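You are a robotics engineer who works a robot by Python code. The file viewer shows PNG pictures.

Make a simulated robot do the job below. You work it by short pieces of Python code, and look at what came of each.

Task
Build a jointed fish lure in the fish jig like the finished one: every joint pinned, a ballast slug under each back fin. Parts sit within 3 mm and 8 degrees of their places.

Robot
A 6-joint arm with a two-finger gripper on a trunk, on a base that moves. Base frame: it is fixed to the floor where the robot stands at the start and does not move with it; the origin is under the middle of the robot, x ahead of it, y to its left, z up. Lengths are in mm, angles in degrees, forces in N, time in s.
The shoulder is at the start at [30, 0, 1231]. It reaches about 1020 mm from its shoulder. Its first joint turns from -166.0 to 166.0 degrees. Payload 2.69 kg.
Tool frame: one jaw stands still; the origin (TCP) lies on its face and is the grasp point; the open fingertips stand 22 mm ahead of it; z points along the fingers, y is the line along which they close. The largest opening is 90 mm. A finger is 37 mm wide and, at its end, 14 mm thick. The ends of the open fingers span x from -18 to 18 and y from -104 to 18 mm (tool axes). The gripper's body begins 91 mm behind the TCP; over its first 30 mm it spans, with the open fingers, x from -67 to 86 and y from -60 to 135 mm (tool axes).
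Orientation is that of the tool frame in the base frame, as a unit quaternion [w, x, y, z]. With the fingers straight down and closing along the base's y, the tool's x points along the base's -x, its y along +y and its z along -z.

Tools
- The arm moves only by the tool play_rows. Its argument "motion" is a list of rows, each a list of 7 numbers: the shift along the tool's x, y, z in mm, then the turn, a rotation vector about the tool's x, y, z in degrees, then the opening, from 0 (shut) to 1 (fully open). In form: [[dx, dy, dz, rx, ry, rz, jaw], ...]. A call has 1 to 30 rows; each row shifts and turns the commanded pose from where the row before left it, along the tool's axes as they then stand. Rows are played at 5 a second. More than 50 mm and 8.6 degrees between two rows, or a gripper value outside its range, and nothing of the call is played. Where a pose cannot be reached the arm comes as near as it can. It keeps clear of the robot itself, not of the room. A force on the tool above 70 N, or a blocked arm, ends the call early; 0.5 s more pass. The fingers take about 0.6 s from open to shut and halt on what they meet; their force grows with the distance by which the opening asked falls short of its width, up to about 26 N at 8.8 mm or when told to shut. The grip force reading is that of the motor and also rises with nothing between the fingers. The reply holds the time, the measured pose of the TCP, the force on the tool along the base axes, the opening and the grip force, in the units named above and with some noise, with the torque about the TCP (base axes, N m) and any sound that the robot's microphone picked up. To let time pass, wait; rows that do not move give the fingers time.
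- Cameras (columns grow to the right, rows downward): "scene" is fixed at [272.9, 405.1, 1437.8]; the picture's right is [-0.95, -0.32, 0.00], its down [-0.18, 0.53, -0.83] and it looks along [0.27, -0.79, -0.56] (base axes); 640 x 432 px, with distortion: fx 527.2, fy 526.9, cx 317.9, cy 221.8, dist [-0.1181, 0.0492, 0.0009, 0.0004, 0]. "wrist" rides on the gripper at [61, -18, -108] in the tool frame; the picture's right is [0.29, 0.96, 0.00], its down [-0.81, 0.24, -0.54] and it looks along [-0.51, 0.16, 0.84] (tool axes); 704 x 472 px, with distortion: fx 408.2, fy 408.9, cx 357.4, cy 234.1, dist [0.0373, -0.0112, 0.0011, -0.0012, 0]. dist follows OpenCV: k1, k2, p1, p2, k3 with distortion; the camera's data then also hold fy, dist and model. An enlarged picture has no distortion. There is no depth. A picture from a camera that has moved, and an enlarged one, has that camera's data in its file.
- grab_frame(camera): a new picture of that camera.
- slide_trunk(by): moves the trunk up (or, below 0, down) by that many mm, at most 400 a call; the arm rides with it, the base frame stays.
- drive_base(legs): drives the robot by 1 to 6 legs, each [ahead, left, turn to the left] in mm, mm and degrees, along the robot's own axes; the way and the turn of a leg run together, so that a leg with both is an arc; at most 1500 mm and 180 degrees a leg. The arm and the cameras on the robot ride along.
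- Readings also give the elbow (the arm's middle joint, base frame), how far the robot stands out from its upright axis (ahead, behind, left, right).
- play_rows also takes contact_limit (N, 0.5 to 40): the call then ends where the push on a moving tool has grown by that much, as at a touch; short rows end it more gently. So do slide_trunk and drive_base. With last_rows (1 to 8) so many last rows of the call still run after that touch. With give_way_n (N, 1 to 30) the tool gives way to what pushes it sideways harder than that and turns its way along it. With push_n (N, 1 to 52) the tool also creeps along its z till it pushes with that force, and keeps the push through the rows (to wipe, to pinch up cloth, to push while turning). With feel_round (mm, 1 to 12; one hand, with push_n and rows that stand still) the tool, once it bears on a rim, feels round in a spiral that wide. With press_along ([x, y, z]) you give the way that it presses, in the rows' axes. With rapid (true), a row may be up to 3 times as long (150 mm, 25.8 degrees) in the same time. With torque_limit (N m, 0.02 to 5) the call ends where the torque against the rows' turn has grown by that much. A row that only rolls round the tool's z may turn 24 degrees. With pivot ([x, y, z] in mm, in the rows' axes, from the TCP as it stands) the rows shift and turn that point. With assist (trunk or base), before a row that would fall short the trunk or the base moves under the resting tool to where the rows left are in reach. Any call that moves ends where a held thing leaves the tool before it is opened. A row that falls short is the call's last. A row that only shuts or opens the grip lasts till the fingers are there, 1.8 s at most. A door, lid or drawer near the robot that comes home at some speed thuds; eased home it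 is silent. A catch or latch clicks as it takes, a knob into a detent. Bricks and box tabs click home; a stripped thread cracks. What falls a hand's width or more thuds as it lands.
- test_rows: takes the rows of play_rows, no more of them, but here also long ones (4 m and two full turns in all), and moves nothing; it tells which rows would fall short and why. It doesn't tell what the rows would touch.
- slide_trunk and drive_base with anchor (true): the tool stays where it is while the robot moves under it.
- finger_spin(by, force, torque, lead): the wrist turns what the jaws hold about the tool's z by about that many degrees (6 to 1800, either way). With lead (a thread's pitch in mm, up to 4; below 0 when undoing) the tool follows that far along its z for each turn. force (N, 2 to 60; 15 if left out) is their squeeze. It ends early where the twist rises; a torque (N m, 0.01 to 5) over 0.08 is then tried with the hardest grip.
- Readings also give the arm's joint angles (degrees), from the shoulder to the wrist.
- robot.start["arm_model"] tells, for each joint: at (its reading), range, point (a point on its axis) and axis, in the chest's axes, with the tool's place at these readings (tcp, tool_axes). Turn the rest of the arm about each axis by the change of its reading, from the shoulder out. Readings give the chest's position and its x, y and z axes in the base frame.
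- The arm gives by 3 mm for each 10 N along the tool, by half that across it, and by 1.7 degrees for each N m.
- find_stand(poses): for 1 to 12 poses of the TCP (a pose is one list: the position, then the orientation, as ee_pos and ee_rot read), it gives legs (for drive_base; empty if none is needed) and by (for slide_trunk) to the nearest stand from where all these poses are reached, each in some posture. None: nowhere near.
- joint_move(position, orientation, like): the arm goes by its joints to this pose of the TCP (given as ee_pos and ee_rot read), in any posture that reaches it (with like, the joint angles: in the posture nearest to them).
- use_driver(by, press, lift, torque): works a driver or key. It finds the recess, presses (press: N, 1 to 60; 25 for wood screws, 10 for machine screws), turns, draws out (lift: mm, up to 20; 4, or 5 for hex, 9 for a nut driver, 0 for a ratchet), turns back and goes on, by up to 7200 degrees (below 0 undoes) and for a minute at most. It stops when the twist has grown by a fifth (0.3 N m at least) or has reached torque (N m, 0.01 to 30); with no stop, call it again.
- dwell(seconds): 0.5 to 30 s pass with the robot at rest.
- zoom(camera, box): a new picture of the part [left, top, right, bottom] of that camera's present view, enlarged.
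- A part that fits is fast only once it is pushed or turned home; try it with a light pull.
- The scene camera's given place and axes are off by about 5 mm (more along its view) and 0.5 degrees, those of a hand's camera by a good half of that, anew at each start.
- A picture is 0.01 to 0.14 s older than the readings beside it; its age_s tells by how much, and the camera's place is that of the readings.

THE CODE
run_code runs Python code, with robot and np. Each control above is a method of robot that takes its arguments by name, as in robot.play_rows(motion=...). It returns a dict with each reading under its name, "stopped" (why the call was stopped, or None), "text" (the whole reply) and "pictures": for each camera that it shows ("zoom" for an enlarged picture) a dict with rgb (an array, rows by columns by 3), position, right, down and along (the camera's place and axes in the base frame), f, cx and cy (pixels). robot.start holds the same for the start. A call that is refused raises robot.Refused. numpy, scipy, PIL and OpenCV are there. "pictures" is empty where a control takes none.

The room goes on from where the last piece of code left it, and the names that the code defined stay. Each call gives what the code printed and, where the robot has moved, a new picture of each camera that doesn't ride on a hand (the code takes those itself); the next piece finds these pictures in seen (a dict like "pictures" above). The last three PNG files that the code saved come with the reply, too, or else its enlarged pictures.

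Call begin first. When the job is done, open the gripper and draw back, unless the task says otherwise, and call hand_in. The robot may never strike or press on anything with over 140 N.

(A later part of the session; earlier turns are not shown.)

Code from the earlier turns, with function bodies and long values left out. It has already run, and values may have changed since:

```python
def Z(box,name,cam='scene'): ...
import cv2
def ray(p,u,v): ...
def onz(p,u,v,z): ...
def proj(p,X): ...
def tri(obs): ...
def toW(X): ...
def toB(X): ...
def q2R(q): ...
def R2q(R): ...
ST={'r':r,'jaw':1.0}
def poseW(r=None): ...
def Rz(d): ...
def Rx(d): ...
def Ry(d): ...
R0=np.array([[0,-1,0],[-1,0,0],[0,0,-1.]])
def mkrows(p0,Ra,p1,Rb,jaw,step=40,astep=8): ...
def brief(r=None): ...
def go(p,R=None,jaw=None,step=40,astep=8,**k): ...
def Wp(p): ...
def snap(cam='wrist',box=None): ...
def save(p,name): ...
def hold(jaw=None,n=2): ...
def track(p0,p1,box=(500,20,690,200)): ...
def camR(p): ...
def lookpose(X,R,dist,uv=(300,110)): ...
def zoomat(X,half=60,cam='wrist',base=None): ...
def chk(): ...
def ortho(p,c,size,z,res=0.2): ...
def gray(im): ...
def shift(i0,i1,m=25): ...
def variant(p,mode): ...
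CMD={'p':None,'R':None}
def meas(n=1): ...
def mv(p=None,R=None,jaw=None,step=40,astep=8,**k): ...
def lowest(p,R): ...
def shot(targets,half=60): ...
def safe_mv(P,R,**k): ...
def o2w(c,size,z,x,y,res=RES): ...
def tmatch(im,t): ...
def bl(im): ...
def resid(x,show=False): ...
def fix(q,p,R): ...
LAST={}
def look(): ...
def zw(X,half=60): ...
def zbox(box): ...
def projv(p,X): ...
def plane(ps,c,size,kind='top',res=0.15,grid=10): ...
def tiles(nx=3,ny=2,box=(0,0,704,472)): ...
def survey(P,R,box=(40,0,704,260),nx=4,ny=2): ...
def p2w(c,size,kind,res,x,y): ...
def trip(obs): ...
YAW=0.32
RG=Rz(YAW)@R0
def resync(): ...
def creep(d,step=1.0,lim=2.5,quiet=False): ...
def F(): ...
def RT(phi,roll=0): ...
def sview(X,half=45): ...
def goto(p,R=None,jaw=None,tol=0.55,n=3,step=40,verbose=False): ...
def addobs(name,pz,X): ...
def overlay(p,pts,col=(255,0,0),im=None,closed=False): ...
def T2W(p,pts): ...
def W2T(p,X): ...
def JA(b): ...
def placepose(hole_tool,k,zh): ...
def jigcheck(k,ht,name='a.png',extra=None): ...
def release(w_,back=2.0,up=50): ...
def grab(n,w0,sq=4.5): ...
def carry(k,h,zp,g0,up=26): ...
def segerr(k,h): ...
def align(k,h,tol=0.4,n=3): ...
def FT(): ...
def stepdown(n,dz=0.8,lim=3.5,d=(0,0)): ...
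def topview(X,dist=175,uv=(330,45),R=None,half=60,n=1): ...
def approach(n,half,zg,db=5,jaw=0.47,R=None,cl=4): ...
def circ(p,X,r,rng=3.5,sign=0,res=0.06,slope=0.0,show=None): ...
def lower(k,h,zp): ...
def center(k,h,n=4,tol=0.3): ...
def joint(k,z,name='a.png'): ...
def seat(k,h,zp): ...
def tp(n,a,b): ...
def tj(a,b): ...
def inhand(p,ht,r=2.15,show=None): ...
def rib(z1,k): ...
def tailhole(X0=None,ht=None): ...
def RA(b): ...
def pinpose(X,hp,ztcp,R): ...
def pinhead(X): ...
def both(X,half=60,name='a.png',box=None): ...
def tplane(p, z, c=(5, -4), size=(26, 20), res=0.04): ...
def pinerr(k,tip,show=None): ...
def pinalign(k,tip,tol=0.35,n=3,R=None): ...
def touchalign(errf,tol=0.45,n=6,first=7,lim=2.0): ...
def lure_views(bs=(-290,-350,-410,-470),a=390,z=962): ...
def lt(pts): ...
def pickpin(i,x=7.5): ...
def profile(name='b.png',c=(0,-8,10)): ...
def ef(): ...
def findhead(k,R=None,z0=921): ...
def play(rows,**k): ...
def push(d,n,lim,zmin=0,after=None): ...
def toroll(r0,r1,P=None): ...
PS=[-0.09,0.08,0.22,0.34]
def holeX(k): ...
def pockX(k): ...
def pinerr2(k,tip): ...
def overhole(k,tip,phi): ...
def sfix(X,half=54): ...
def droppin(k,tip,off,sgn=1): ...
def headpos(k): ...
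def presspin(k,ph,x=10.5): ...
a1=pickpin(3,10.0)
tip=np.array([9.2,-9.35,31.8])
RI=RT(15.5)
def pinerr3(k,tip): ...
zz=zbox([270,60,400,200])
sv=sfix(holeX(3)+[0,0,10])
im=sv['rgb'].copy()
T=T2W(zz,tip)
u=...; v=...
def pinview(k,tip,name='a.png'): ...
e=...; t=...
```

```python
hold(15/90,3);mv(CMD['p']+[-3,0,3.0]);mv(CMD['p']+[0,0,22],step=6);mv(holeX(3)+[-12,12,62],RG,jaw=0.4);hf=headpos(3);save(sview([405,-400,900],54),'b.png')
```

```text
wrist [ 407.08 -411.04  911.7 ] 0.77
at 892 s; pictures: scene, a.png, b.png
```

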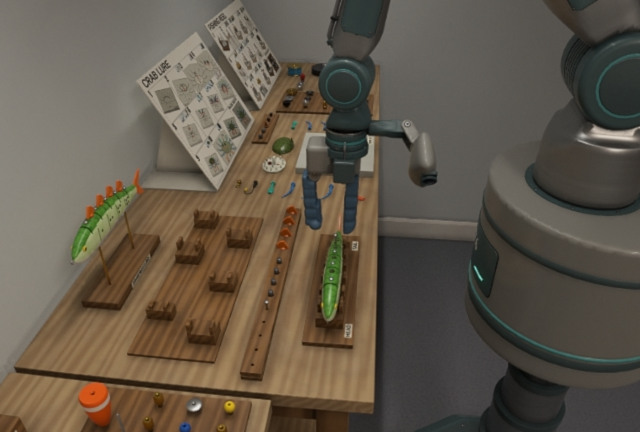

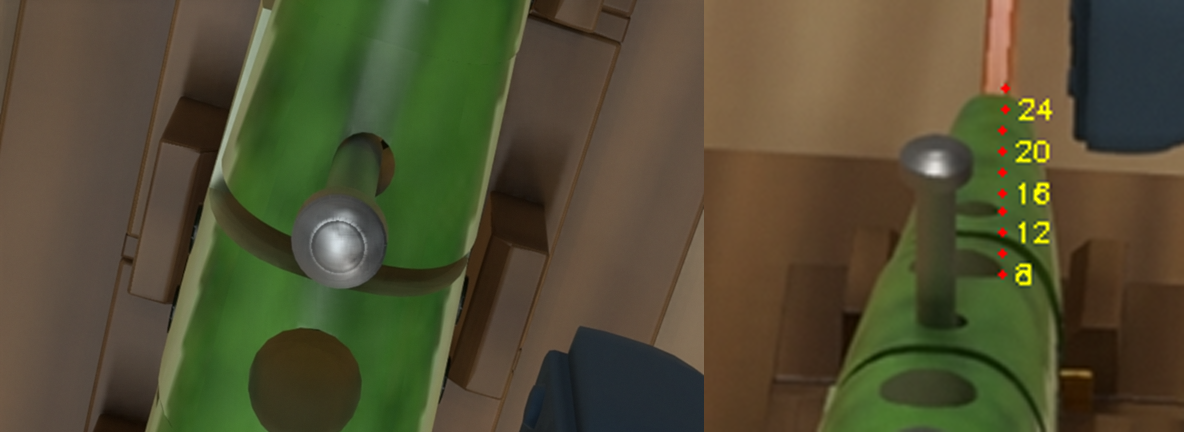

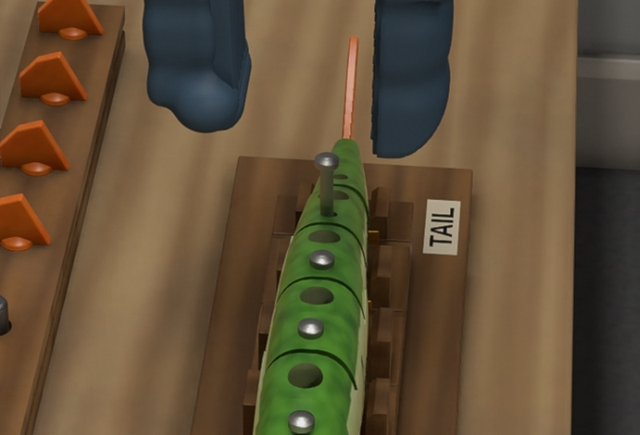

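```python
def presspin(k,ph,x=10.5,roll=-180,up=32):
    R=RT(0,roll);f_=np.array([x,5.0,22.0]);ph=np.array(ph)+[0,0,1.3];print('head',ph,'lean',ph-holeX(k))
    if up: mv(CMD['p']+[0,0,up],step=7)
    goto(ph+[0,0,8]-R@f_,R,jaw=0.25,n=2,tol=0.6,step=15)
    t=creep([0,0,-4],1.5,2.0);t=t or creep([0,0,-9],0.6,1.8);print(t,CMD['p'][2]-22)
    d=(holeX(k)-ph)/4;d[2]=-1.0
    o=push(d,4,7)
    if o[-1][1]>6: return o
    o=push([0,0,-1.5],16,16,after=11)
    mv(CMD['p']+[0,0,10],step=3);mv(CMD['p']+R@[0,12,-16],step=10);look();both(holeX(k)+[0,0,3]);return o
o=presspin(3,hf(19.5),-10.5,0,0)
```

```text
head [ 407.12 -411.52  914.5 ] lean [ 0.82  0.18 20.8 ]
  touch: stopped in row 7: the force on the tool changed by as much as was asked; the commanded pos p [ 412.04 -422.44  936.93] F [0.02 0.1  0.4 ] mean [-0.11  0.22  1.25]
True 914.9254881419105
   tipz 914.6 cmd 913.9 [0.16 0.11 2.81]
   tipz 913.9 cmd 912.9 [0.03 0.03 3.52]
   tipz 913.9 cmd 911.9 [ 0.12 -0.26  3.5 ]
   tipz 912.3 cmd 910.9 [-0.17  0.17  2.55]
   tipz 910.8 cmd 909.4 [-0.45  0.11  2.37]
   tipz 909.7 cmd 907.9 [0.11 0.23 2.58]
   tipz 908.9 cmd 906.4 [ 0.15 -0.67  3.83]
   tipz 906.9 cmd 904.9 [-0.11 -1.37  6.52]
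   tipz 905.9 cmd 903.4 [ 0.37 -1.52  8.01]
   tipz 905.0 cmd 901.9 [ 1.11 -1.51 10.49]
   tipz 902.8 cmd 900.4 [ 1.14 -1.76  8.52]
   tipz 902.4 cmd 898.9 [ 0.64 -1.87  8.39]
   tipz 900.7 cmd 897.4 [ 0.61 -1.11  8.19]
   >> (dwell) : snap
   tipz 899.9 cmd 895.9 [-0.15 -1.3   8.32]
   tipz 897.4 cmd 894.4 [-0.33 -1.89  9.04]
   tipz 897.2 cmd 892.9 [-0.48 -2.18 11.52]
at 918 s; pictures: scene, a.png
```

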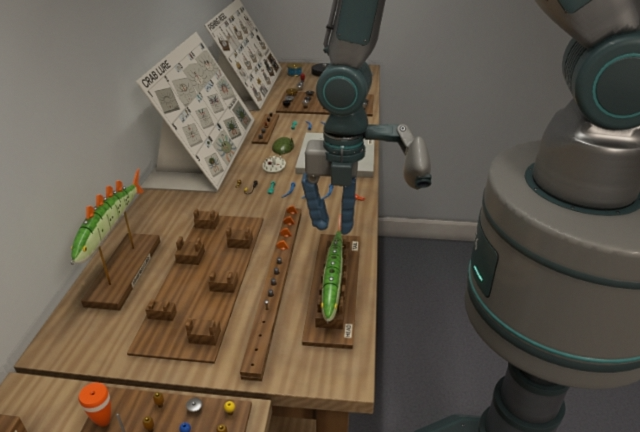

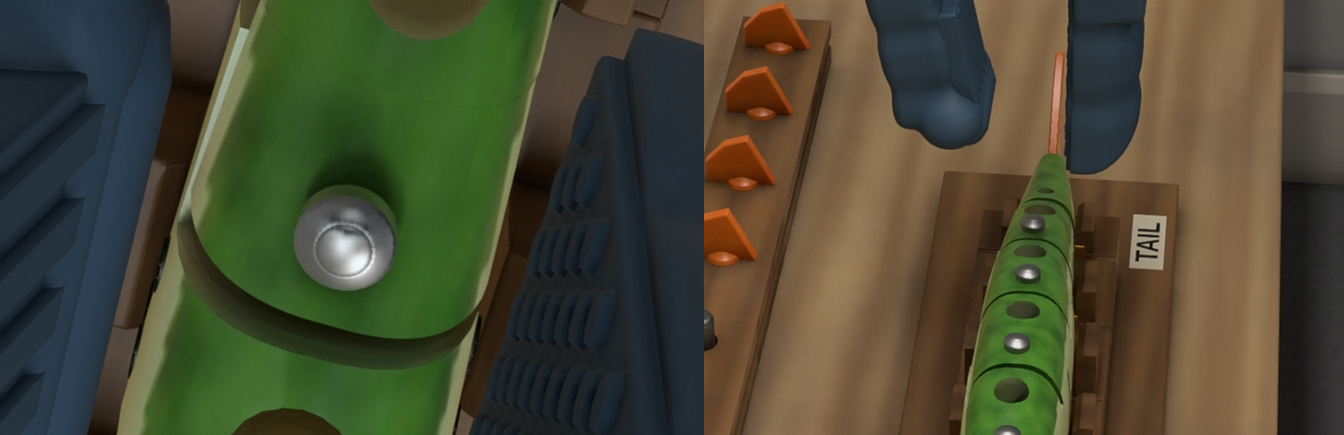

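```python
mv(CMD['p']+[0,0,30],jaw=0.5);joint(4,880);save(sview([405,-400,890],54),'b.png')
```

```text
cam off [  -0.26    0.19 1069.87]
at 921 s; pictures: scene, a.png, b.png
```

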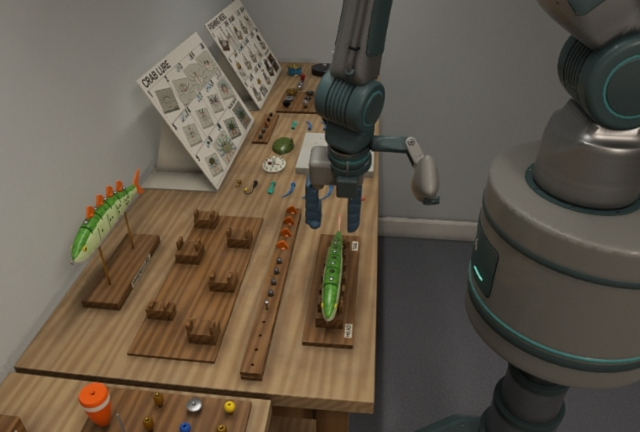

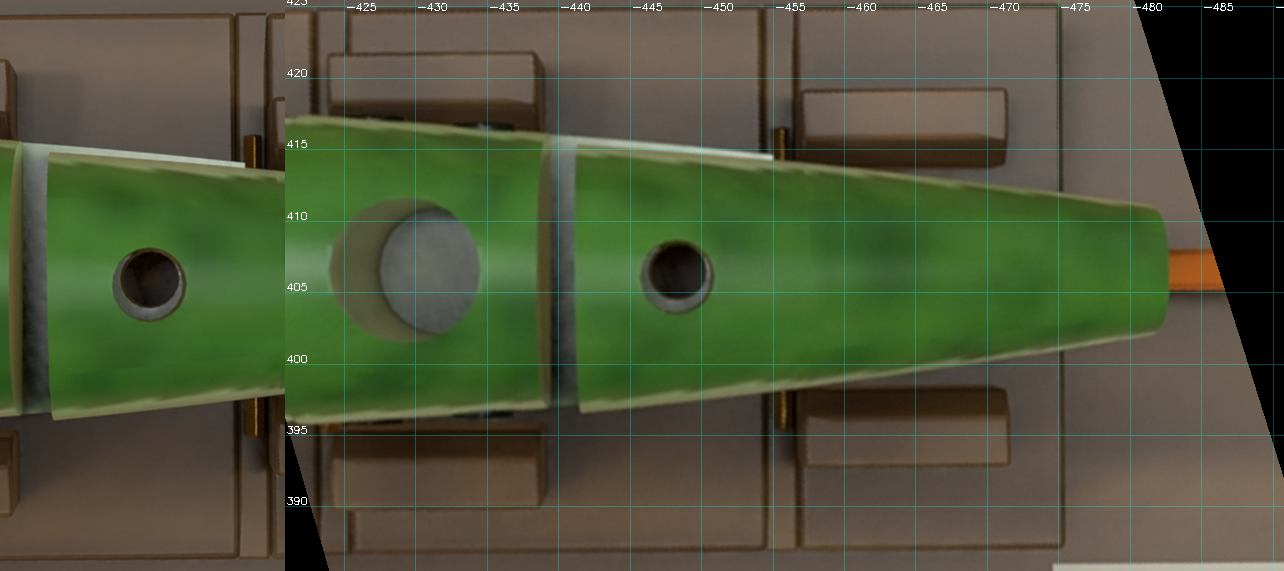

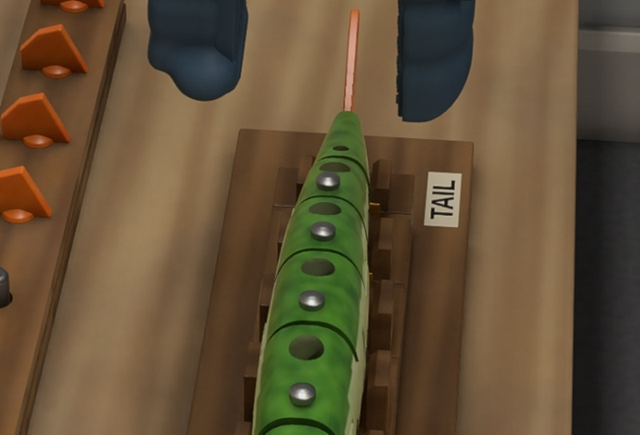

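```python
a1=pickpin(4,10.0)
if a1 is not False: profile()
```

```text
seen [ 509.8  -294.18  855.2 ] 0.79
  touch: stopped in row 8: the force on the tool changed by as much as was asked; the commanded pos p [ 505.59 -283.64  858.71] F [ 0.3 -1.4  0.2] mean [ 0.2  -1.05  0.8 ]
True [10.4  -5.54  2.42] 0.84 [ 505.54 -283.63  858.71]
   [10.02 -5.83  4.41] 0.83 860.7118884246992
   [10.06 -3.75  4.14] 0.78 860.0211318976811
[ 0.68 -0.25  0.31] 6.4 9.6
False [-0.1  -0.32  0.09] 5.3 9.4
5.3 8.8 (array([ 510.13, -293.41,  884.26]), 0.4898808002471924)
at 948 s; pictures: scene, a.png, b.png
```

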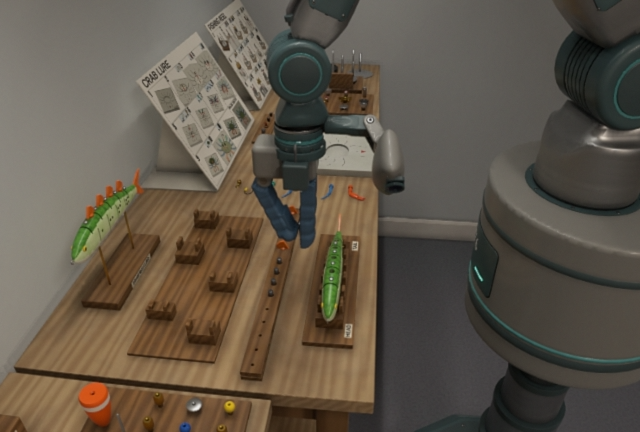

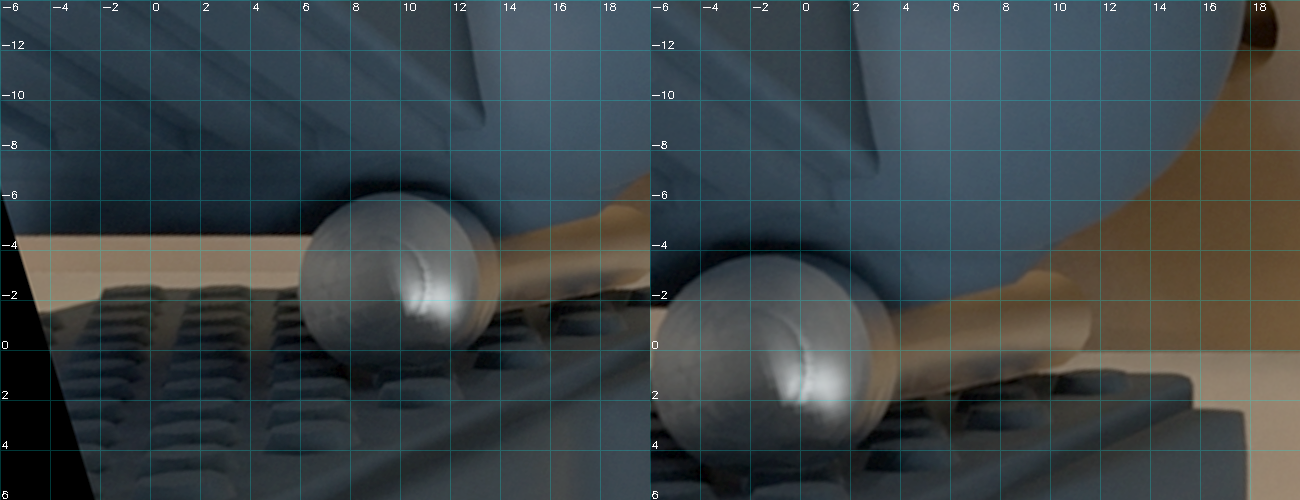

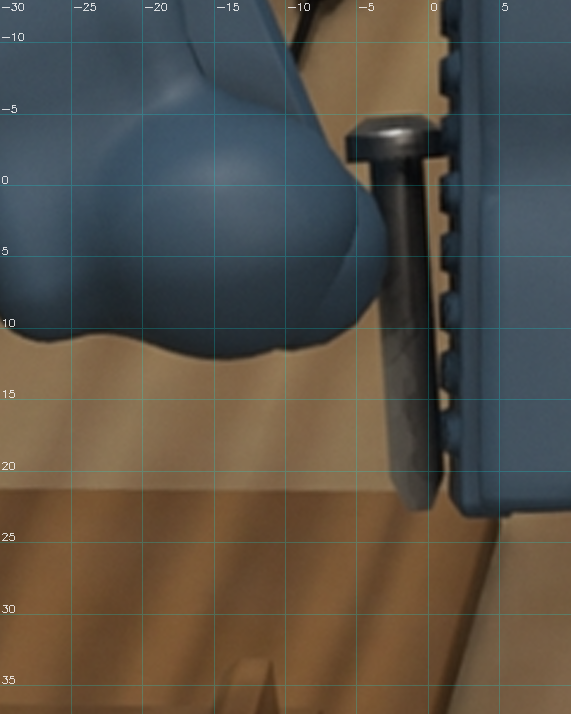

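```python
def overhole(k,tip,phi,pitch=0):
    R=Rx(pitch)@RT(phi,-180);goto(holeX(k)+[0,0,17]-R@tip,R,n=2,tol=0.7,step=20);ds=[]
    for dz in(0,-3,-3):
        if dz: mv(CMD['p']+[-0.7*e[0],-0.7*e[1],dz])
        e,s_,ep=pinerr2(k,tip)
        if s_>0.5: ds.append(e[:2]-ep)
    both(holeX(k)+[0,0,6]);return np.mean(ds,0)
mv([450,-400,1000]);toroll(0,-180)
tip=np.array([9.7,-1.15,22.1]);off=overhole(4,tip,-3.5,5);print(off)
def ef():
    e,s_,ep=pinerr2(4,tip);return ep+off
creep([0,0,holeX(4)[2]+6.5-T2W(LAST['b'],tip)[2]],1.5,2.0)
ok=touchalign(ef,0.45,8);print(ok);both(holeX(4)+[0,0,4],name='b.png')
```

```text
err [-0.6   0.1  16.31] score 0.76 via pocket [-0.6   0.04] 0.76 hole [ 405.86 -447.68]
  err [-0.69  0.32 13.23] score 0.64 via pocket [-0.75  0.32] 0.77 hole [ 406.34 -448.16]
  err [-0.78  0.06 10.81] score 0.53 via pocket [-0.84 -0.06] 0.77 hole [ 406.34 -448.52]
[0.04 0.06]
  err [-0.56 -1.34  0.18] score 0.32 via pocket [-0.56 -0.26] 0.73 hole [ 406.28 -446.78]
touch True e [-0.52 -0.2 ] z 903.65 F [-0.42  0.01  0.11]
  err [ 0.17 -1.18 -0.36] score 0.52 via pocket [-0.01  0.08] 0.71 hole [ 405.92 -446.66]
touch True e [0.03 0.14] z 903.15 F [-0.05 -0.38  0.33]
True
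at 971 s; pictures: scene, a.png, b.png
```

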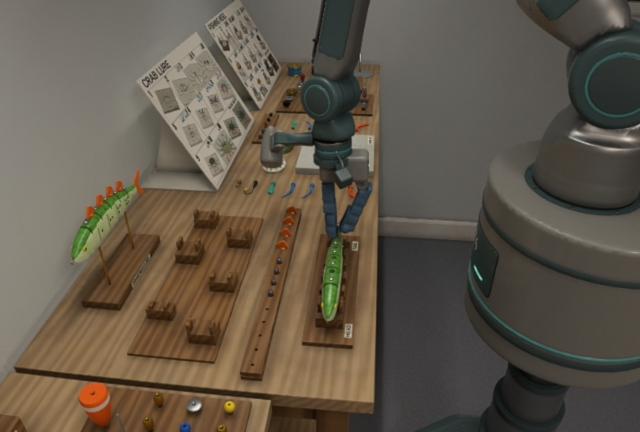

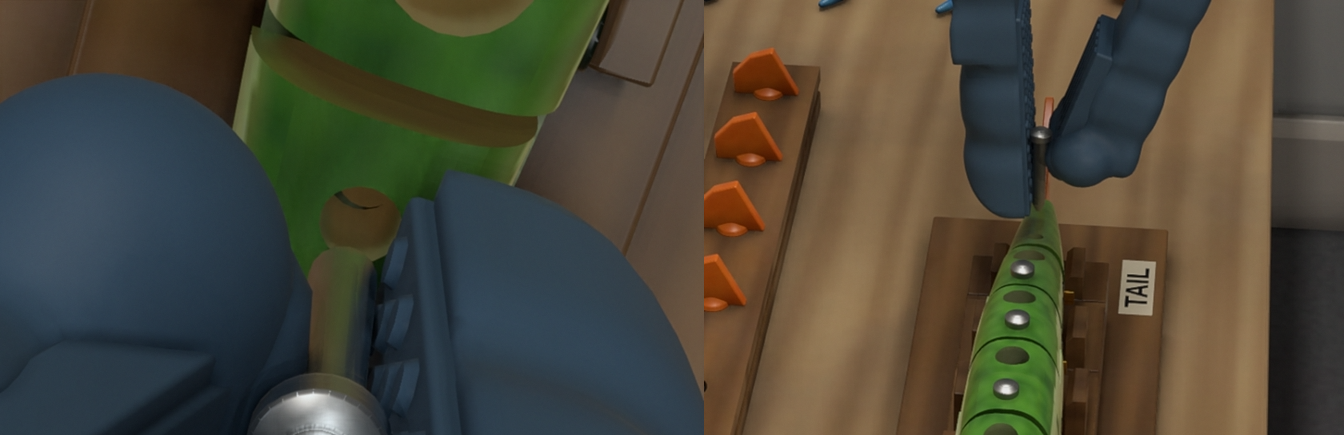

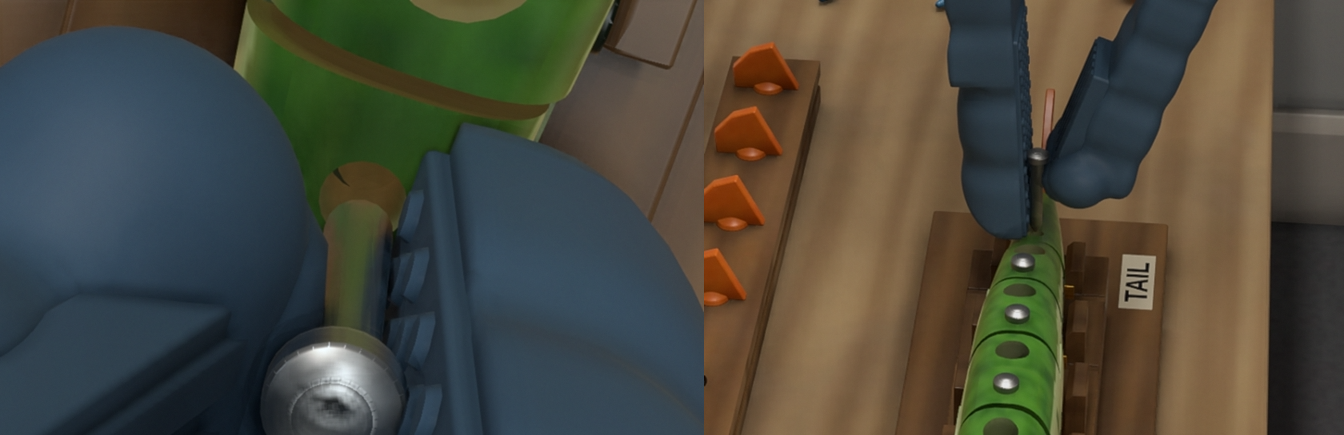

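```python
mv(CMD['p']+[0,0.2,0.9])
for i in range(6):
    e,s_,ep=pinerr2(4,tip);ep=ep+off;print(LAST['p'][2])
    em=0.5*(ep+e[:2]) if s_>0.35 else ep
    if np.abs(em).max()<0.45 and abs(ep[1]-e[1])<1.0 and e[2]<1.6: print('ok');break
    mv(CMD['p']+[-0.7*em[0],-0.7*em[1],0.7*(0.8-e[2])+(0.3 if i%2 else -0.3)])
both(holeX(4)+[0,0,4],name='b.png')
```

```text
err [-0.03  0.09  1.38] score 0.45 via pocket [-0.21  0.45] 0.74 hole [ 405.98 -447.68]
904.5524667397002
ok
at 972 s; pictures: scene, b.png
```

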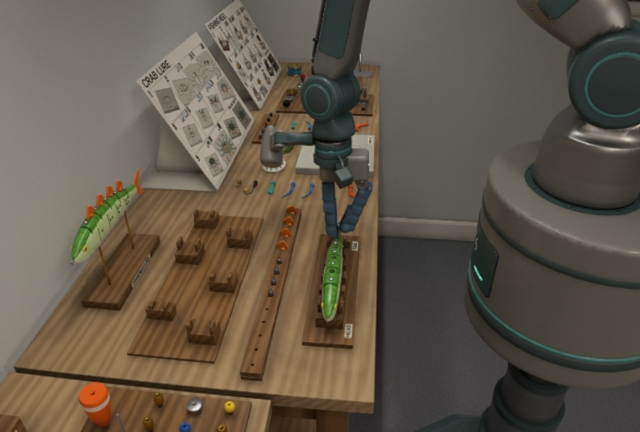

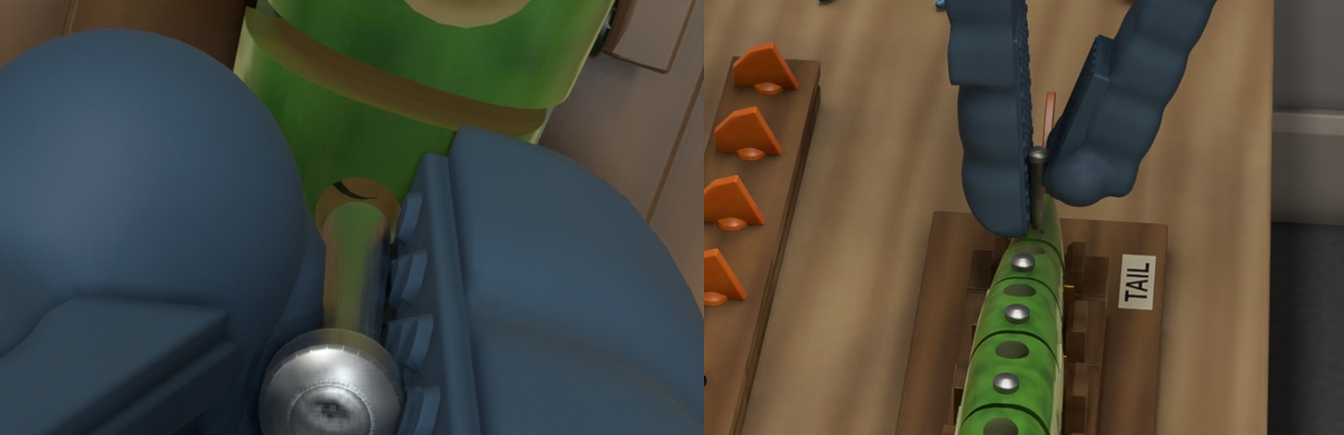

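```python
hold(15/90,3);mv(CMD['p']+[3,0,1.0]);hf=headpos(4)
```

```text
wrist [ 401.78 -451.1   900.1 ] 0.7
at 974 s; pictures: scene, a.png
```

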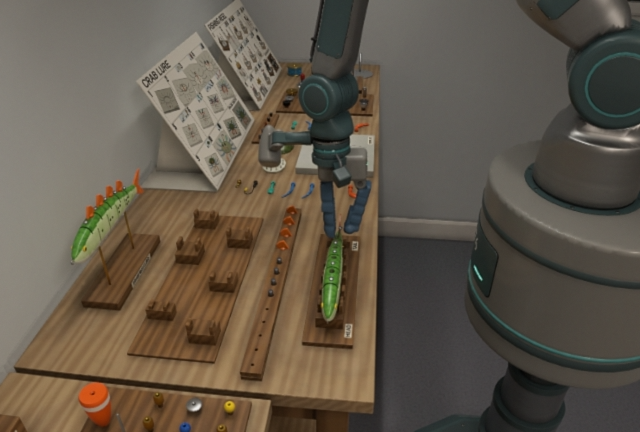

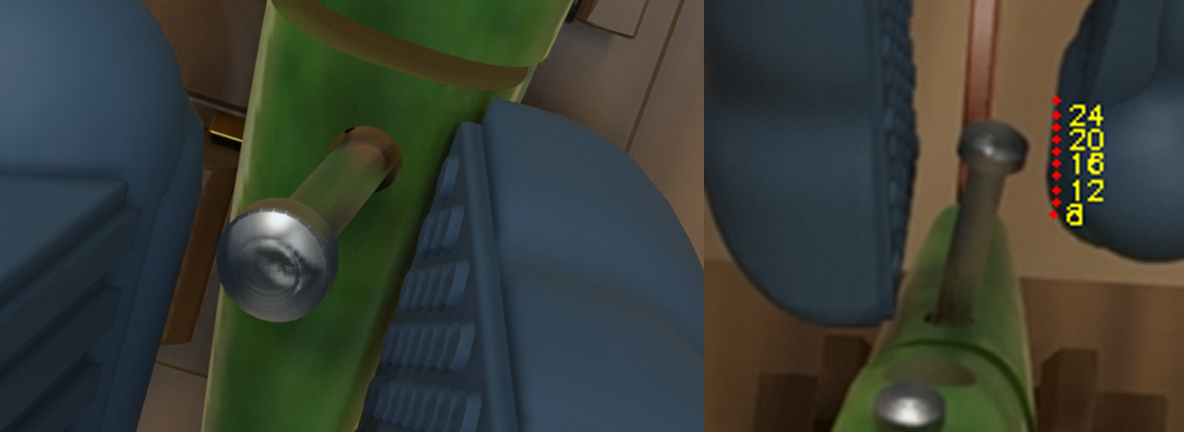

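```python
hold(26/90,2)
o=presspin(4,hf(19.5),11,-180,32)
```

```text
head [ 401.77 -450.6   902.9 ] lean [-4.03 -2.8  20.8 ]
  touch: stopped in row 11: the force on the tool changed by as much as was asked; the commanded po p [ 397.2  -461.2   924.51] F [-0.62 -0.47  1.4 ] mean [-0.41  0.1   0.81]
True 902.5122022134245
   tipz 901.6 cmd 901.5 [-0.27 -0.01  2.26]
   tipz 900.9 cmd 900.5 [-0.3  -0.04  3.31]
   tipz 900.0 cmd 899.5 [-0.65  0.18  2.27]
   tipz 899.0 cmd 898.5 [-0.4   0.01  2.89]
   tipz 898.1 cmd 897.0 [-0.14  0.15  2.57]
   tipz 896.7 cmd 895.5 [ 0.21 -0.07  3.37]
   tipz 896.6 cmd 894.0 [ 0.26 -0.48  4.99]
   tipz 894.6 cmd 892.5 [0.11 0.06 7.23]
   tipz 894.3 cmd 891.0 [-0.03 -0.54  8.78]
   tipz 891.8 cmd 889.5 [ 0.53 -1.04  8.46]
   tipz 889.3 cmd 888.0 [ 0.67 -1.06  7.33]
   tipz 888.1 cmd 886.5 [ 0.65 -1.4   8.27]
   >> heard: snap
   tipz 887.3 cmd 885.0 [0.17 0.32 8.04]
   tipz 886.0 cmd 883.5 [ 0.61 -0.36  8.39]
   tipz 885.8 cmd 882.0 [ 0.12  0.5  11.49]
at 1002 s; pictures: scene, a.png
```

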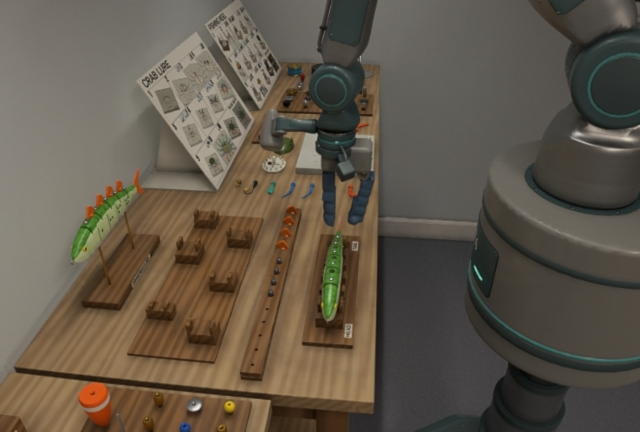

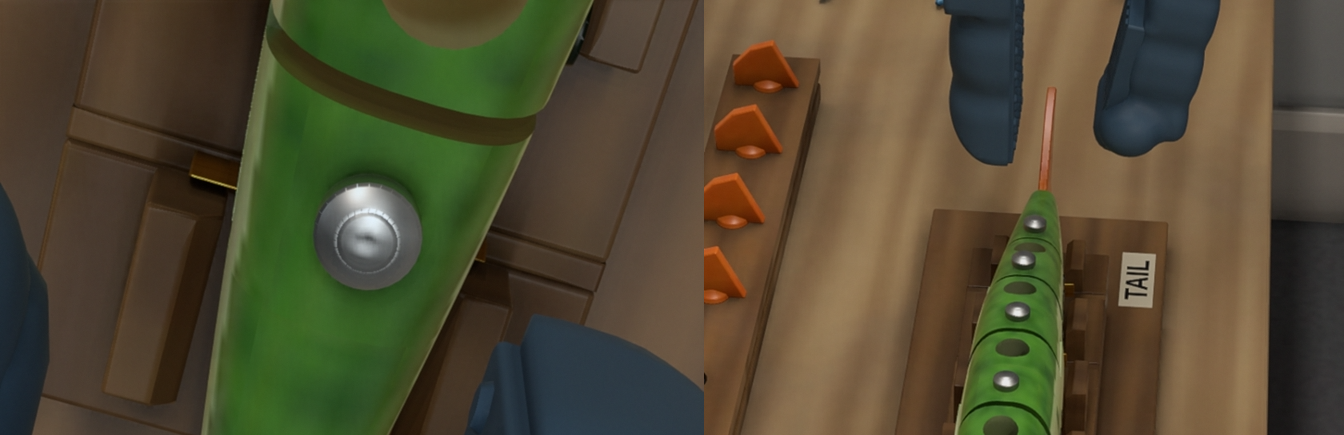

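```python
def RS(phi,th,roll=0): return Rz(YAW+roll)@Ry(phi)@Rx(-th)@R0
mv([450,-400,1000]);toroll(-180,0)
R=RS(19,47);print(R)
P=np.array([510,-285,905.])
mv([510,-300,960],RG,jaw=8.5/90)
if safe_mv(P,R): look();print(ST['r']['joint angles']);save(LAST['b'],'a.png');save(sview(P+[20,60,50],130),'b.png')
```

```text
[[ 0.24 -0.95 -0.22]
 [-0.68 -0.01 -0.73]
 [ 0.69  0.33 -0.64]]
[-26.7, 64.0, 0.0, 88.7, -36.5, 70.6, -45.6]
at 1013 s; pictures: scene, a.png, b.png
```

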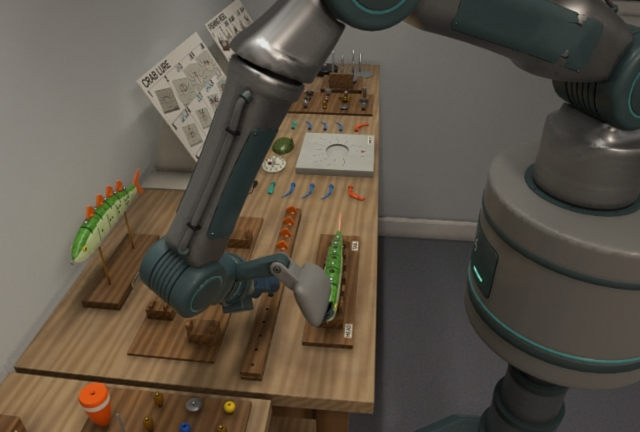

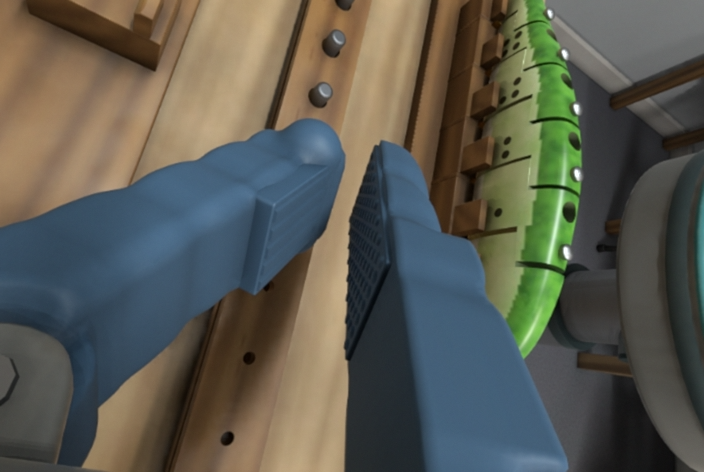

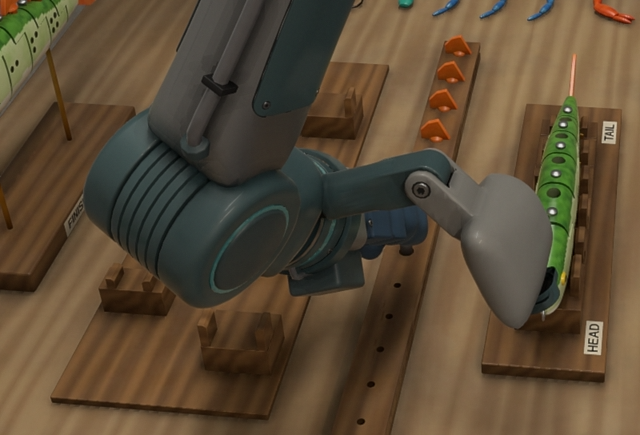

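```python
PR2=[]
def boxpts(w,XF=18,XO=18):
    al=np.radians((39.5-w)*0.68);zc=15.6-84*(1-np.cos(al))-12*np.sin(al)
    return np.array([-XF,0,22.]),np.array([-XO,-w,zc]),np.array([-XO,-w-14*np.cos(al),zc+14*np.sin(al)])
for phi,th in((10,47),(19,47),(28,47),(28,30)):
    R=RS(phi,th);Fp,Cp,Op=boxpts(8.5);mid=R@(0.5*(Fp+Op));dF=-(R@Fp)[2];dO=-(R@Op)[2]
    P=np.array([510.3-mid[0],-278-mid[1],837.5+max(dF,dO)])
    if not safe_mv(P+[0,0,25],R): continue
    goto(P+[0,0,10],R,n=1,tol=1.0,step=8);creep([0,0,-5],1.5,2.0,True)
    zs=[]
    for rep in range(2):
        t=creep([0,0,-14],0.7,2.2,True);p,Rm,b=meas();zs.append(p[2]-837.5);f=toW(ST['r']['mean force']);mv(CMD['p']+[0,0,3])
    d=-Rm[2];print(phi,th,'w',ST['r']['gripper_width'],'d',d,'depth',np.array(zs),'model F',round(Fp@d,2),'O',round(Op@d,2),'C',round(Cp@d,2),t,f)
    PR2.append((d,zs));mv(CMD['p']+[0,0,20])
```

```text
10 47 w 7.9 d [-0.72 -0.18  0.67] depth [25.69 25.6 ] model F 27.71 O 23.97 C 18.29 True [-0.23  0.47  1.18]
19 47 w 7.9 d [-0.69 -0.32  0.64] depth [25.3  24.82] model F 26.67 O 26.31 C 18.87 True [-0.89  0.63  1.44]
28 47 w 8.1 d [-0.65 -0.47  0.6 ] depth [26.92 27.02] model F 24.84 O 28.22 C 19.03 True [-0.38  0.61  1.67]
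28 30 w 8.1 d [-0.44 -0.47  0.76] depth [25.45 26.67] model F 24.75 O 26.32 C 16.32 True [0.   0.01 0.12]
at 1062 s; pictures: scene
```

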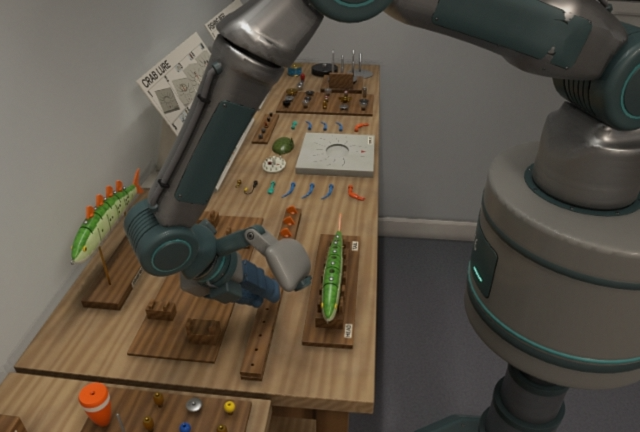

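```python
SLUG=[np.array([RA(-329-30*i),-329-30*i,847.5]) for i in range(4)]
CC=np.array([-15.5,-7.6,6.0]);FF=np.array([-15.2,0.7,22.0])
def slugpose(S,psi,phi=10,th=58,db=0.7):
    R=RS(phi,th,-psi);bh=Rz(YAW-psi)@[0,1,0]
    A=np.array([R[:,1],bh,[0,0,1.]])
    rhs=np.array([R[:,1]@(S-[0,0,0.5])+3.5, bh@S+db-bh@(R@CC), 837.5-(R@FF)[2]])
    return np.linalg.solve(A,rhs),R
def slugtop(S,show=None):
    look();zz=zw(S,60);X,s_=circ(zz,S,3.3,3.0,show=show);return X,round(s_,2)
def slugerr(S,psi):
    X,s_=slugtop(S);P,R=slugpose(X,psi);e=LAST['p']-P;print('  slug',X,s_,'err',e);return e,s_
psi=5;Pq,R=slugpose(SLUG[0],psi);print(Pq)
mv(CMD['p']+[0,0,25]);
if safe_mv(Pq+[0,0,40],R,jaw=15/90):
    goto(Pq+[0,0,15],R,n=2,tol=0.8,step=8);e,s_=slugerr(SLUG[0],psi);sh=[]
    for rr in(3.0,3.2,3.4,3.6,4.2): print(rr,circ(zw(SLUG[0],60),SLUG[0],rr,3.0))
    save(np.hstack([zw(SLUG[0],70)['rgb'][:435],sview(Pq+[0,50,30],130)['rgb'][:435]]),'a.png');print(ST['r']['joint angles'])
```

```text
[ 509.32 -331.34  861.55]
  slug [ 509.48 -328.88  847.5 ] 0.61 err [ 1.13 -0.87 15.37]
3.0 (array([ 508.88, -328.88,  847.5 ]), 0.4441244602203369)
3.2 (array([ 509.  , -329.18,  847.5 ]), 0.5120886564254761)
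3.4 (array([ 509.42, -328.94,  847.5 ]), 0.6782975196838379)
3.6 (array([ 509.48, -329.18,  847.5 ]), 0.6369353532791138)
4.2 (array([ 510.14, -327.92,  847.5 ]), 0.5390677452087402)
[-25.1, 69.2, 0.0, 89.2, -46.2, 72.2, -29.6]
at 1069 s; pictures: scene, a.png
```

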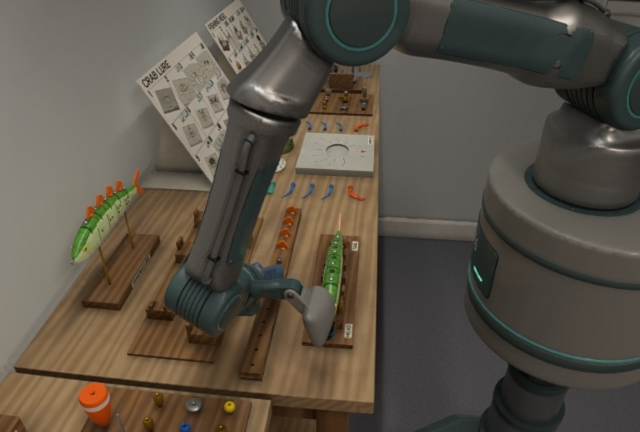

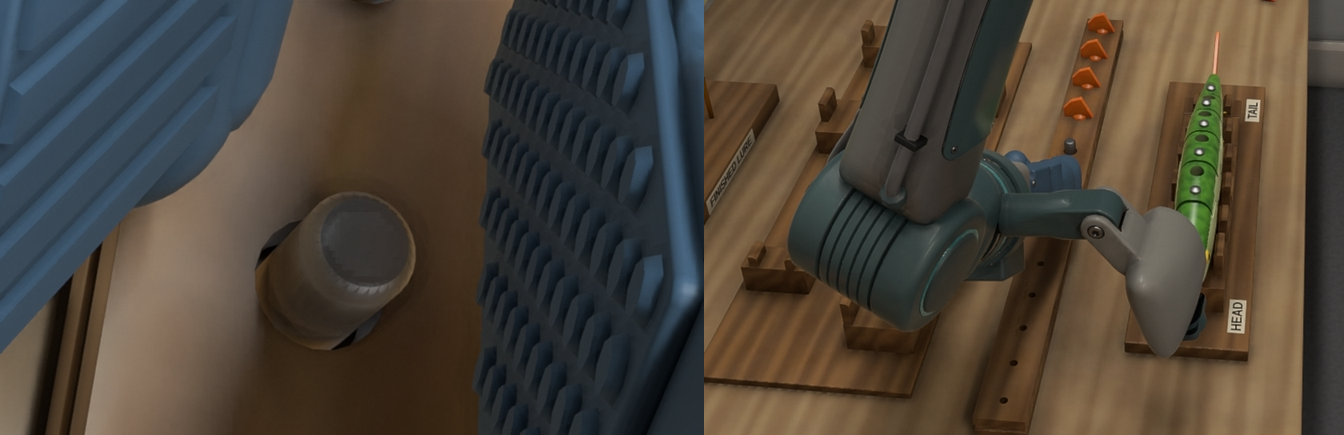

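```python
zz=zw(SLUG[0]-[0,0,4],60);print([circ(zz,[510.3,-329,837.5],rr,2.5) for rr in(4.8,5.0,5.2)],zz['position'])
def slugtop(S,show=None):
    look();zz=zw(S,60);X,s_=circ(zz,S,3.45,3.0,show=show);return X,round(s_,2)
def slugapproach(i,psi,e):
    S=SLUG[i]
    t=creep([-e[0]-1.5,-e[1],5-e[2]],1.5,2.0)
    if t: return False
    hold(12/90,2)
    for j in range(3):
        e,s_=slugerr(S,psi)
        if abs(e[0]+0.5)<0.6 and abs(e[1])<0.8: break
        mv(CMD['p']+[-0.8*(e[0]+0.5),-0.8*e[1],0.6*(4-e[2])])
    for j in range(6):
        t=creep([0,0,-8 if j==0 else -3.5],0.6,2.0,True);e,s_=slugerr(S,psi);f=toW(ST['r']['mean force']);print('touch',t,f)
        if not t or abs(e[2])>1.6: return False
        if -0.7<e[0]<0.35 and abs(e[1])<0.8: return True
        mv(CMD['p']+[0,0,1.3]);mv(CMD['p']+[-0.7*(e[0]+0.15),-0.7*e[1],0.3])
    return False
ok=slugapproach(0,psi,e);print(ok)
save(np.hstack([zw(SLUG[0],70)['rgb'][:435],sview(Pq+[0,50,30],130)['rgb'][:435]]),'a.png')
```

```text
[(array([ 507.84, -331.46,  837.5 ]), 0.34795689582824707), (array([ 509.7 , -329.18,  837.5 ]), 0.3433997631072998), (array([ 509.52, -328.76,  837.5 ]), 0.39653438329696655)] [ 550.27 -273.57  981.34]
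  slug [ 509.84 -329.12  847.5 ] 0.65 err [-0.94 -0.15  5.56]
  slug [ 509.06 -329.96  847.5 ] 0.58 err [-0.45  1.24  1.23]
touch True [-0.31  0.33  1.04]
  slug [ 509.3  -329.42  847.5 ] 0.54 err [-0.15  0.37  0.78]
touch True [-0.58  0.6   1.15]
True
at 1079 s; pictures: scene, a.png
```

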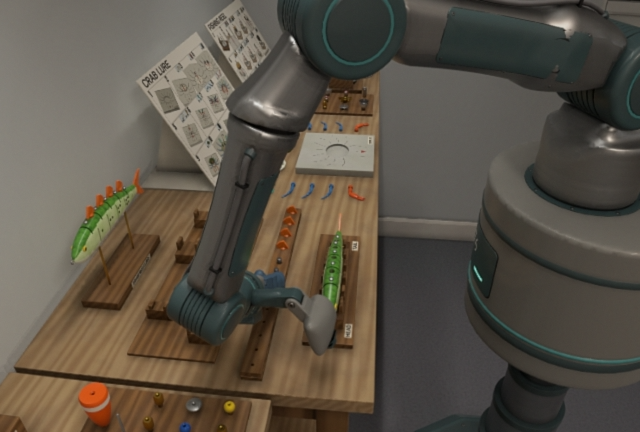

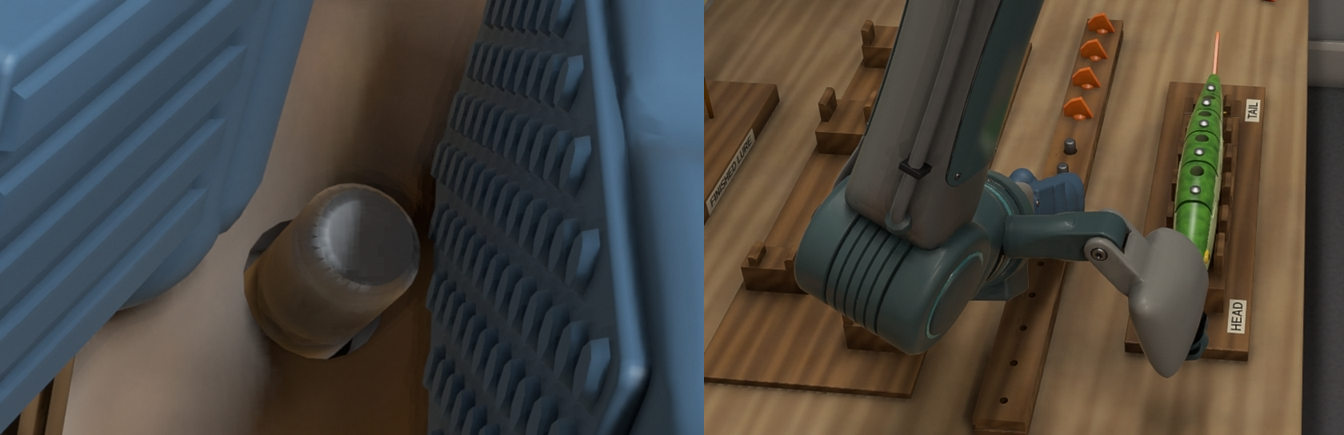

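```python
SB=[290,195,410,300]
hold(6/90,3);look();s0=zbox(SB);print(F(),ST['r']['gripper_width'],ST['r']['grip_force'])
creep([0,0,3.5],0.7,4.0);look();s1=zbox(SB);print(F(),ST['r']['gripper_width'],ST['r']['grip_force'])
save(np.hstack([s0['rgb'],s1['rgb']]),'a.png')
```

```text
[-0.17  0.3   1.26] 7.5 3.9
[ 0.05 -0.06 -0.13] 7.5 3.4
at 1084 s; pictures: scene, a.png
```

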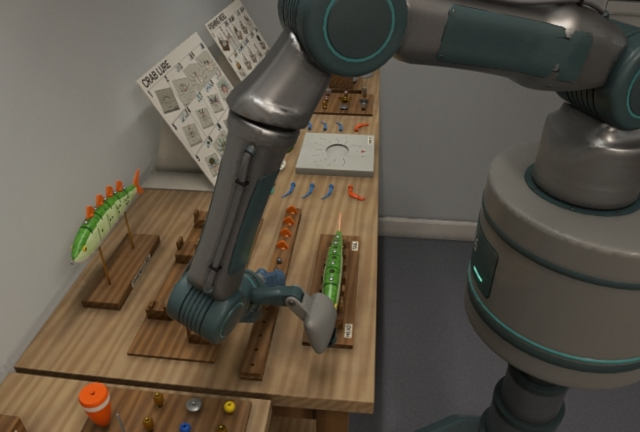

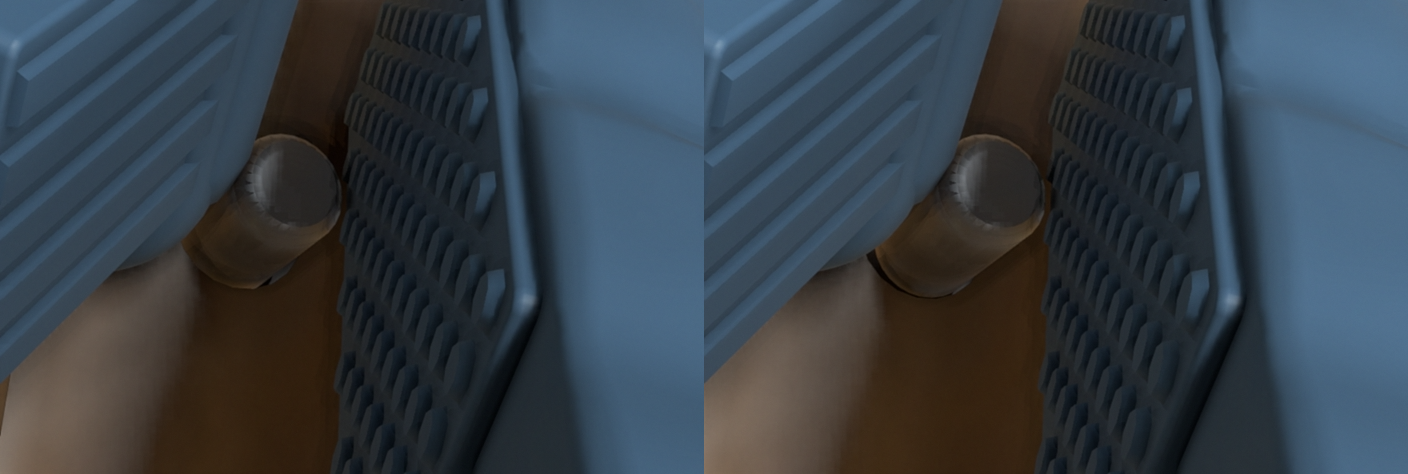

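```python
ST['r']=robot.dwell(seconds=8);look();s2_=zbox(SB);print(ST['r']['gripper_width'],ST['r']['grip_force'])
creep([0,0,8],1.0,4.0);ST['r']=robot.dwell(seconds=3);look();s3_=zbox(SB);print(F(),ST['r']['gripper_width'],ST['r']['grip_force'])
save(np.hstack([s2_['rgb'],s3_['rgb']]),'a.png')
for q in(s0,s1,s2_,s3_):
    X,s_=circ(q,T2W(q,W2T(s0,[509.3,-329.4,847.5])),3.45,3);print(W2T(q,X),round(s_,2))
```

```text
7.5 4.1
[ 0.06 -0.   -0.17] 7.3 4.0
[-13.02  -3.38   5.03] 0.54
[-13.05  -3.38   4.98] 0.55
[-13.05  -3.38   4.98] 0.55
[-13.08  -3.37   4.93] 0.56
at 1098 s; pictures: scene, a.png
```

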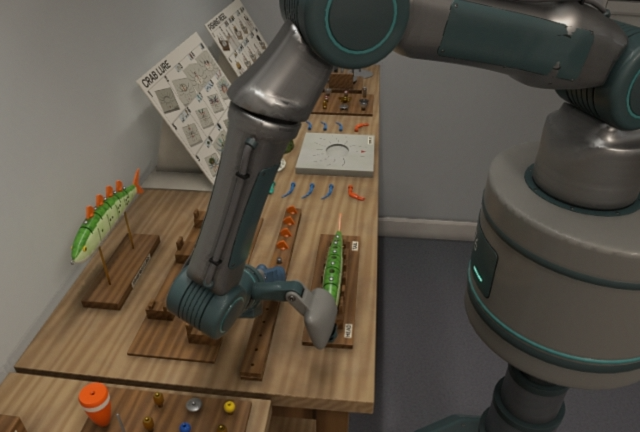

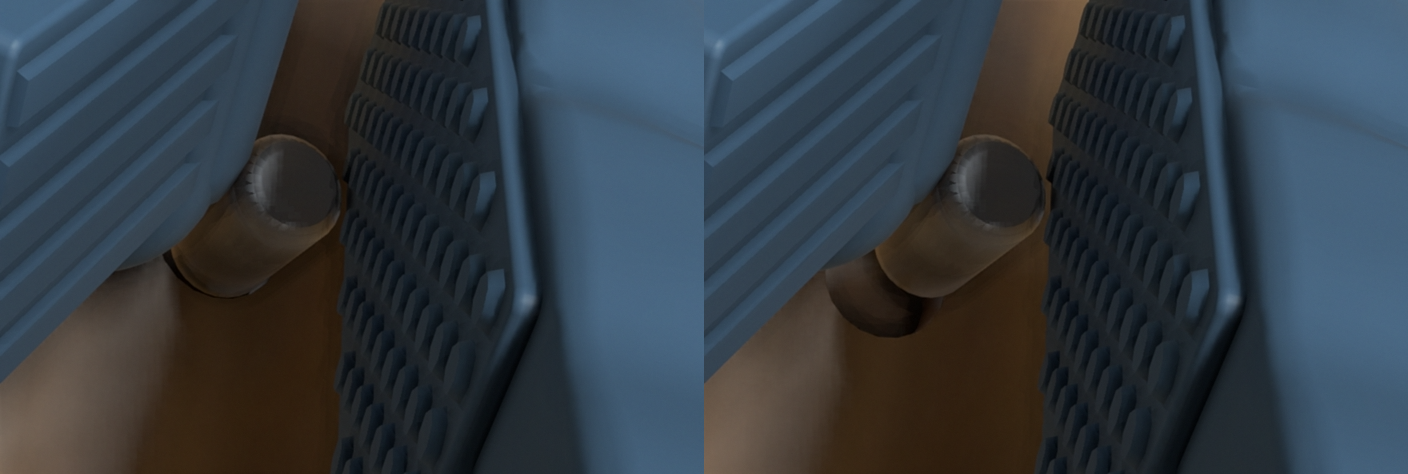

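```python
ht=W2T(s3_,circ(s3_,T2W(s3_,[-13.05,-3.38,4.98]),3.45,2)[0]);SL=13.5
def slughover(k,ht,psi=25,up=14):
    R=RS(10,58,-psi);P=pockX(k)+[0,0,SL+up]-R@ht
    mv([CMD['p'][0],CMD['p'][1],max(975,CMD['p'][2])],step=10)
    t=robot.test_rows(motion=mkrows(CMD['p'],CMD['R'],P+[0,0,30],R,1,60,15))['text']
    if 'every row' not in t: print(t);return None
    mv(P+[0,0,30],R,step=12,astep=4);goto(P,R,n=2,tol=0.7,step=8);return R
R=slughover(0,ht);print(ST['r']['gripper_width'],ST['r']['grip_force'],ST['r']['joint angles'])
save(np.hstack([zbox([250,130,430,330])['rgb'][:435],sview(pockX(0)+[0,40,30],130)['rgb'][:435]]),'a.png')
```

```text
7.1 3.9 [-25.2, 57.9, 0.0, 103.0, -29.0, 74.6, -22.6]
at 1107 s; pictures: scene, a.png
```

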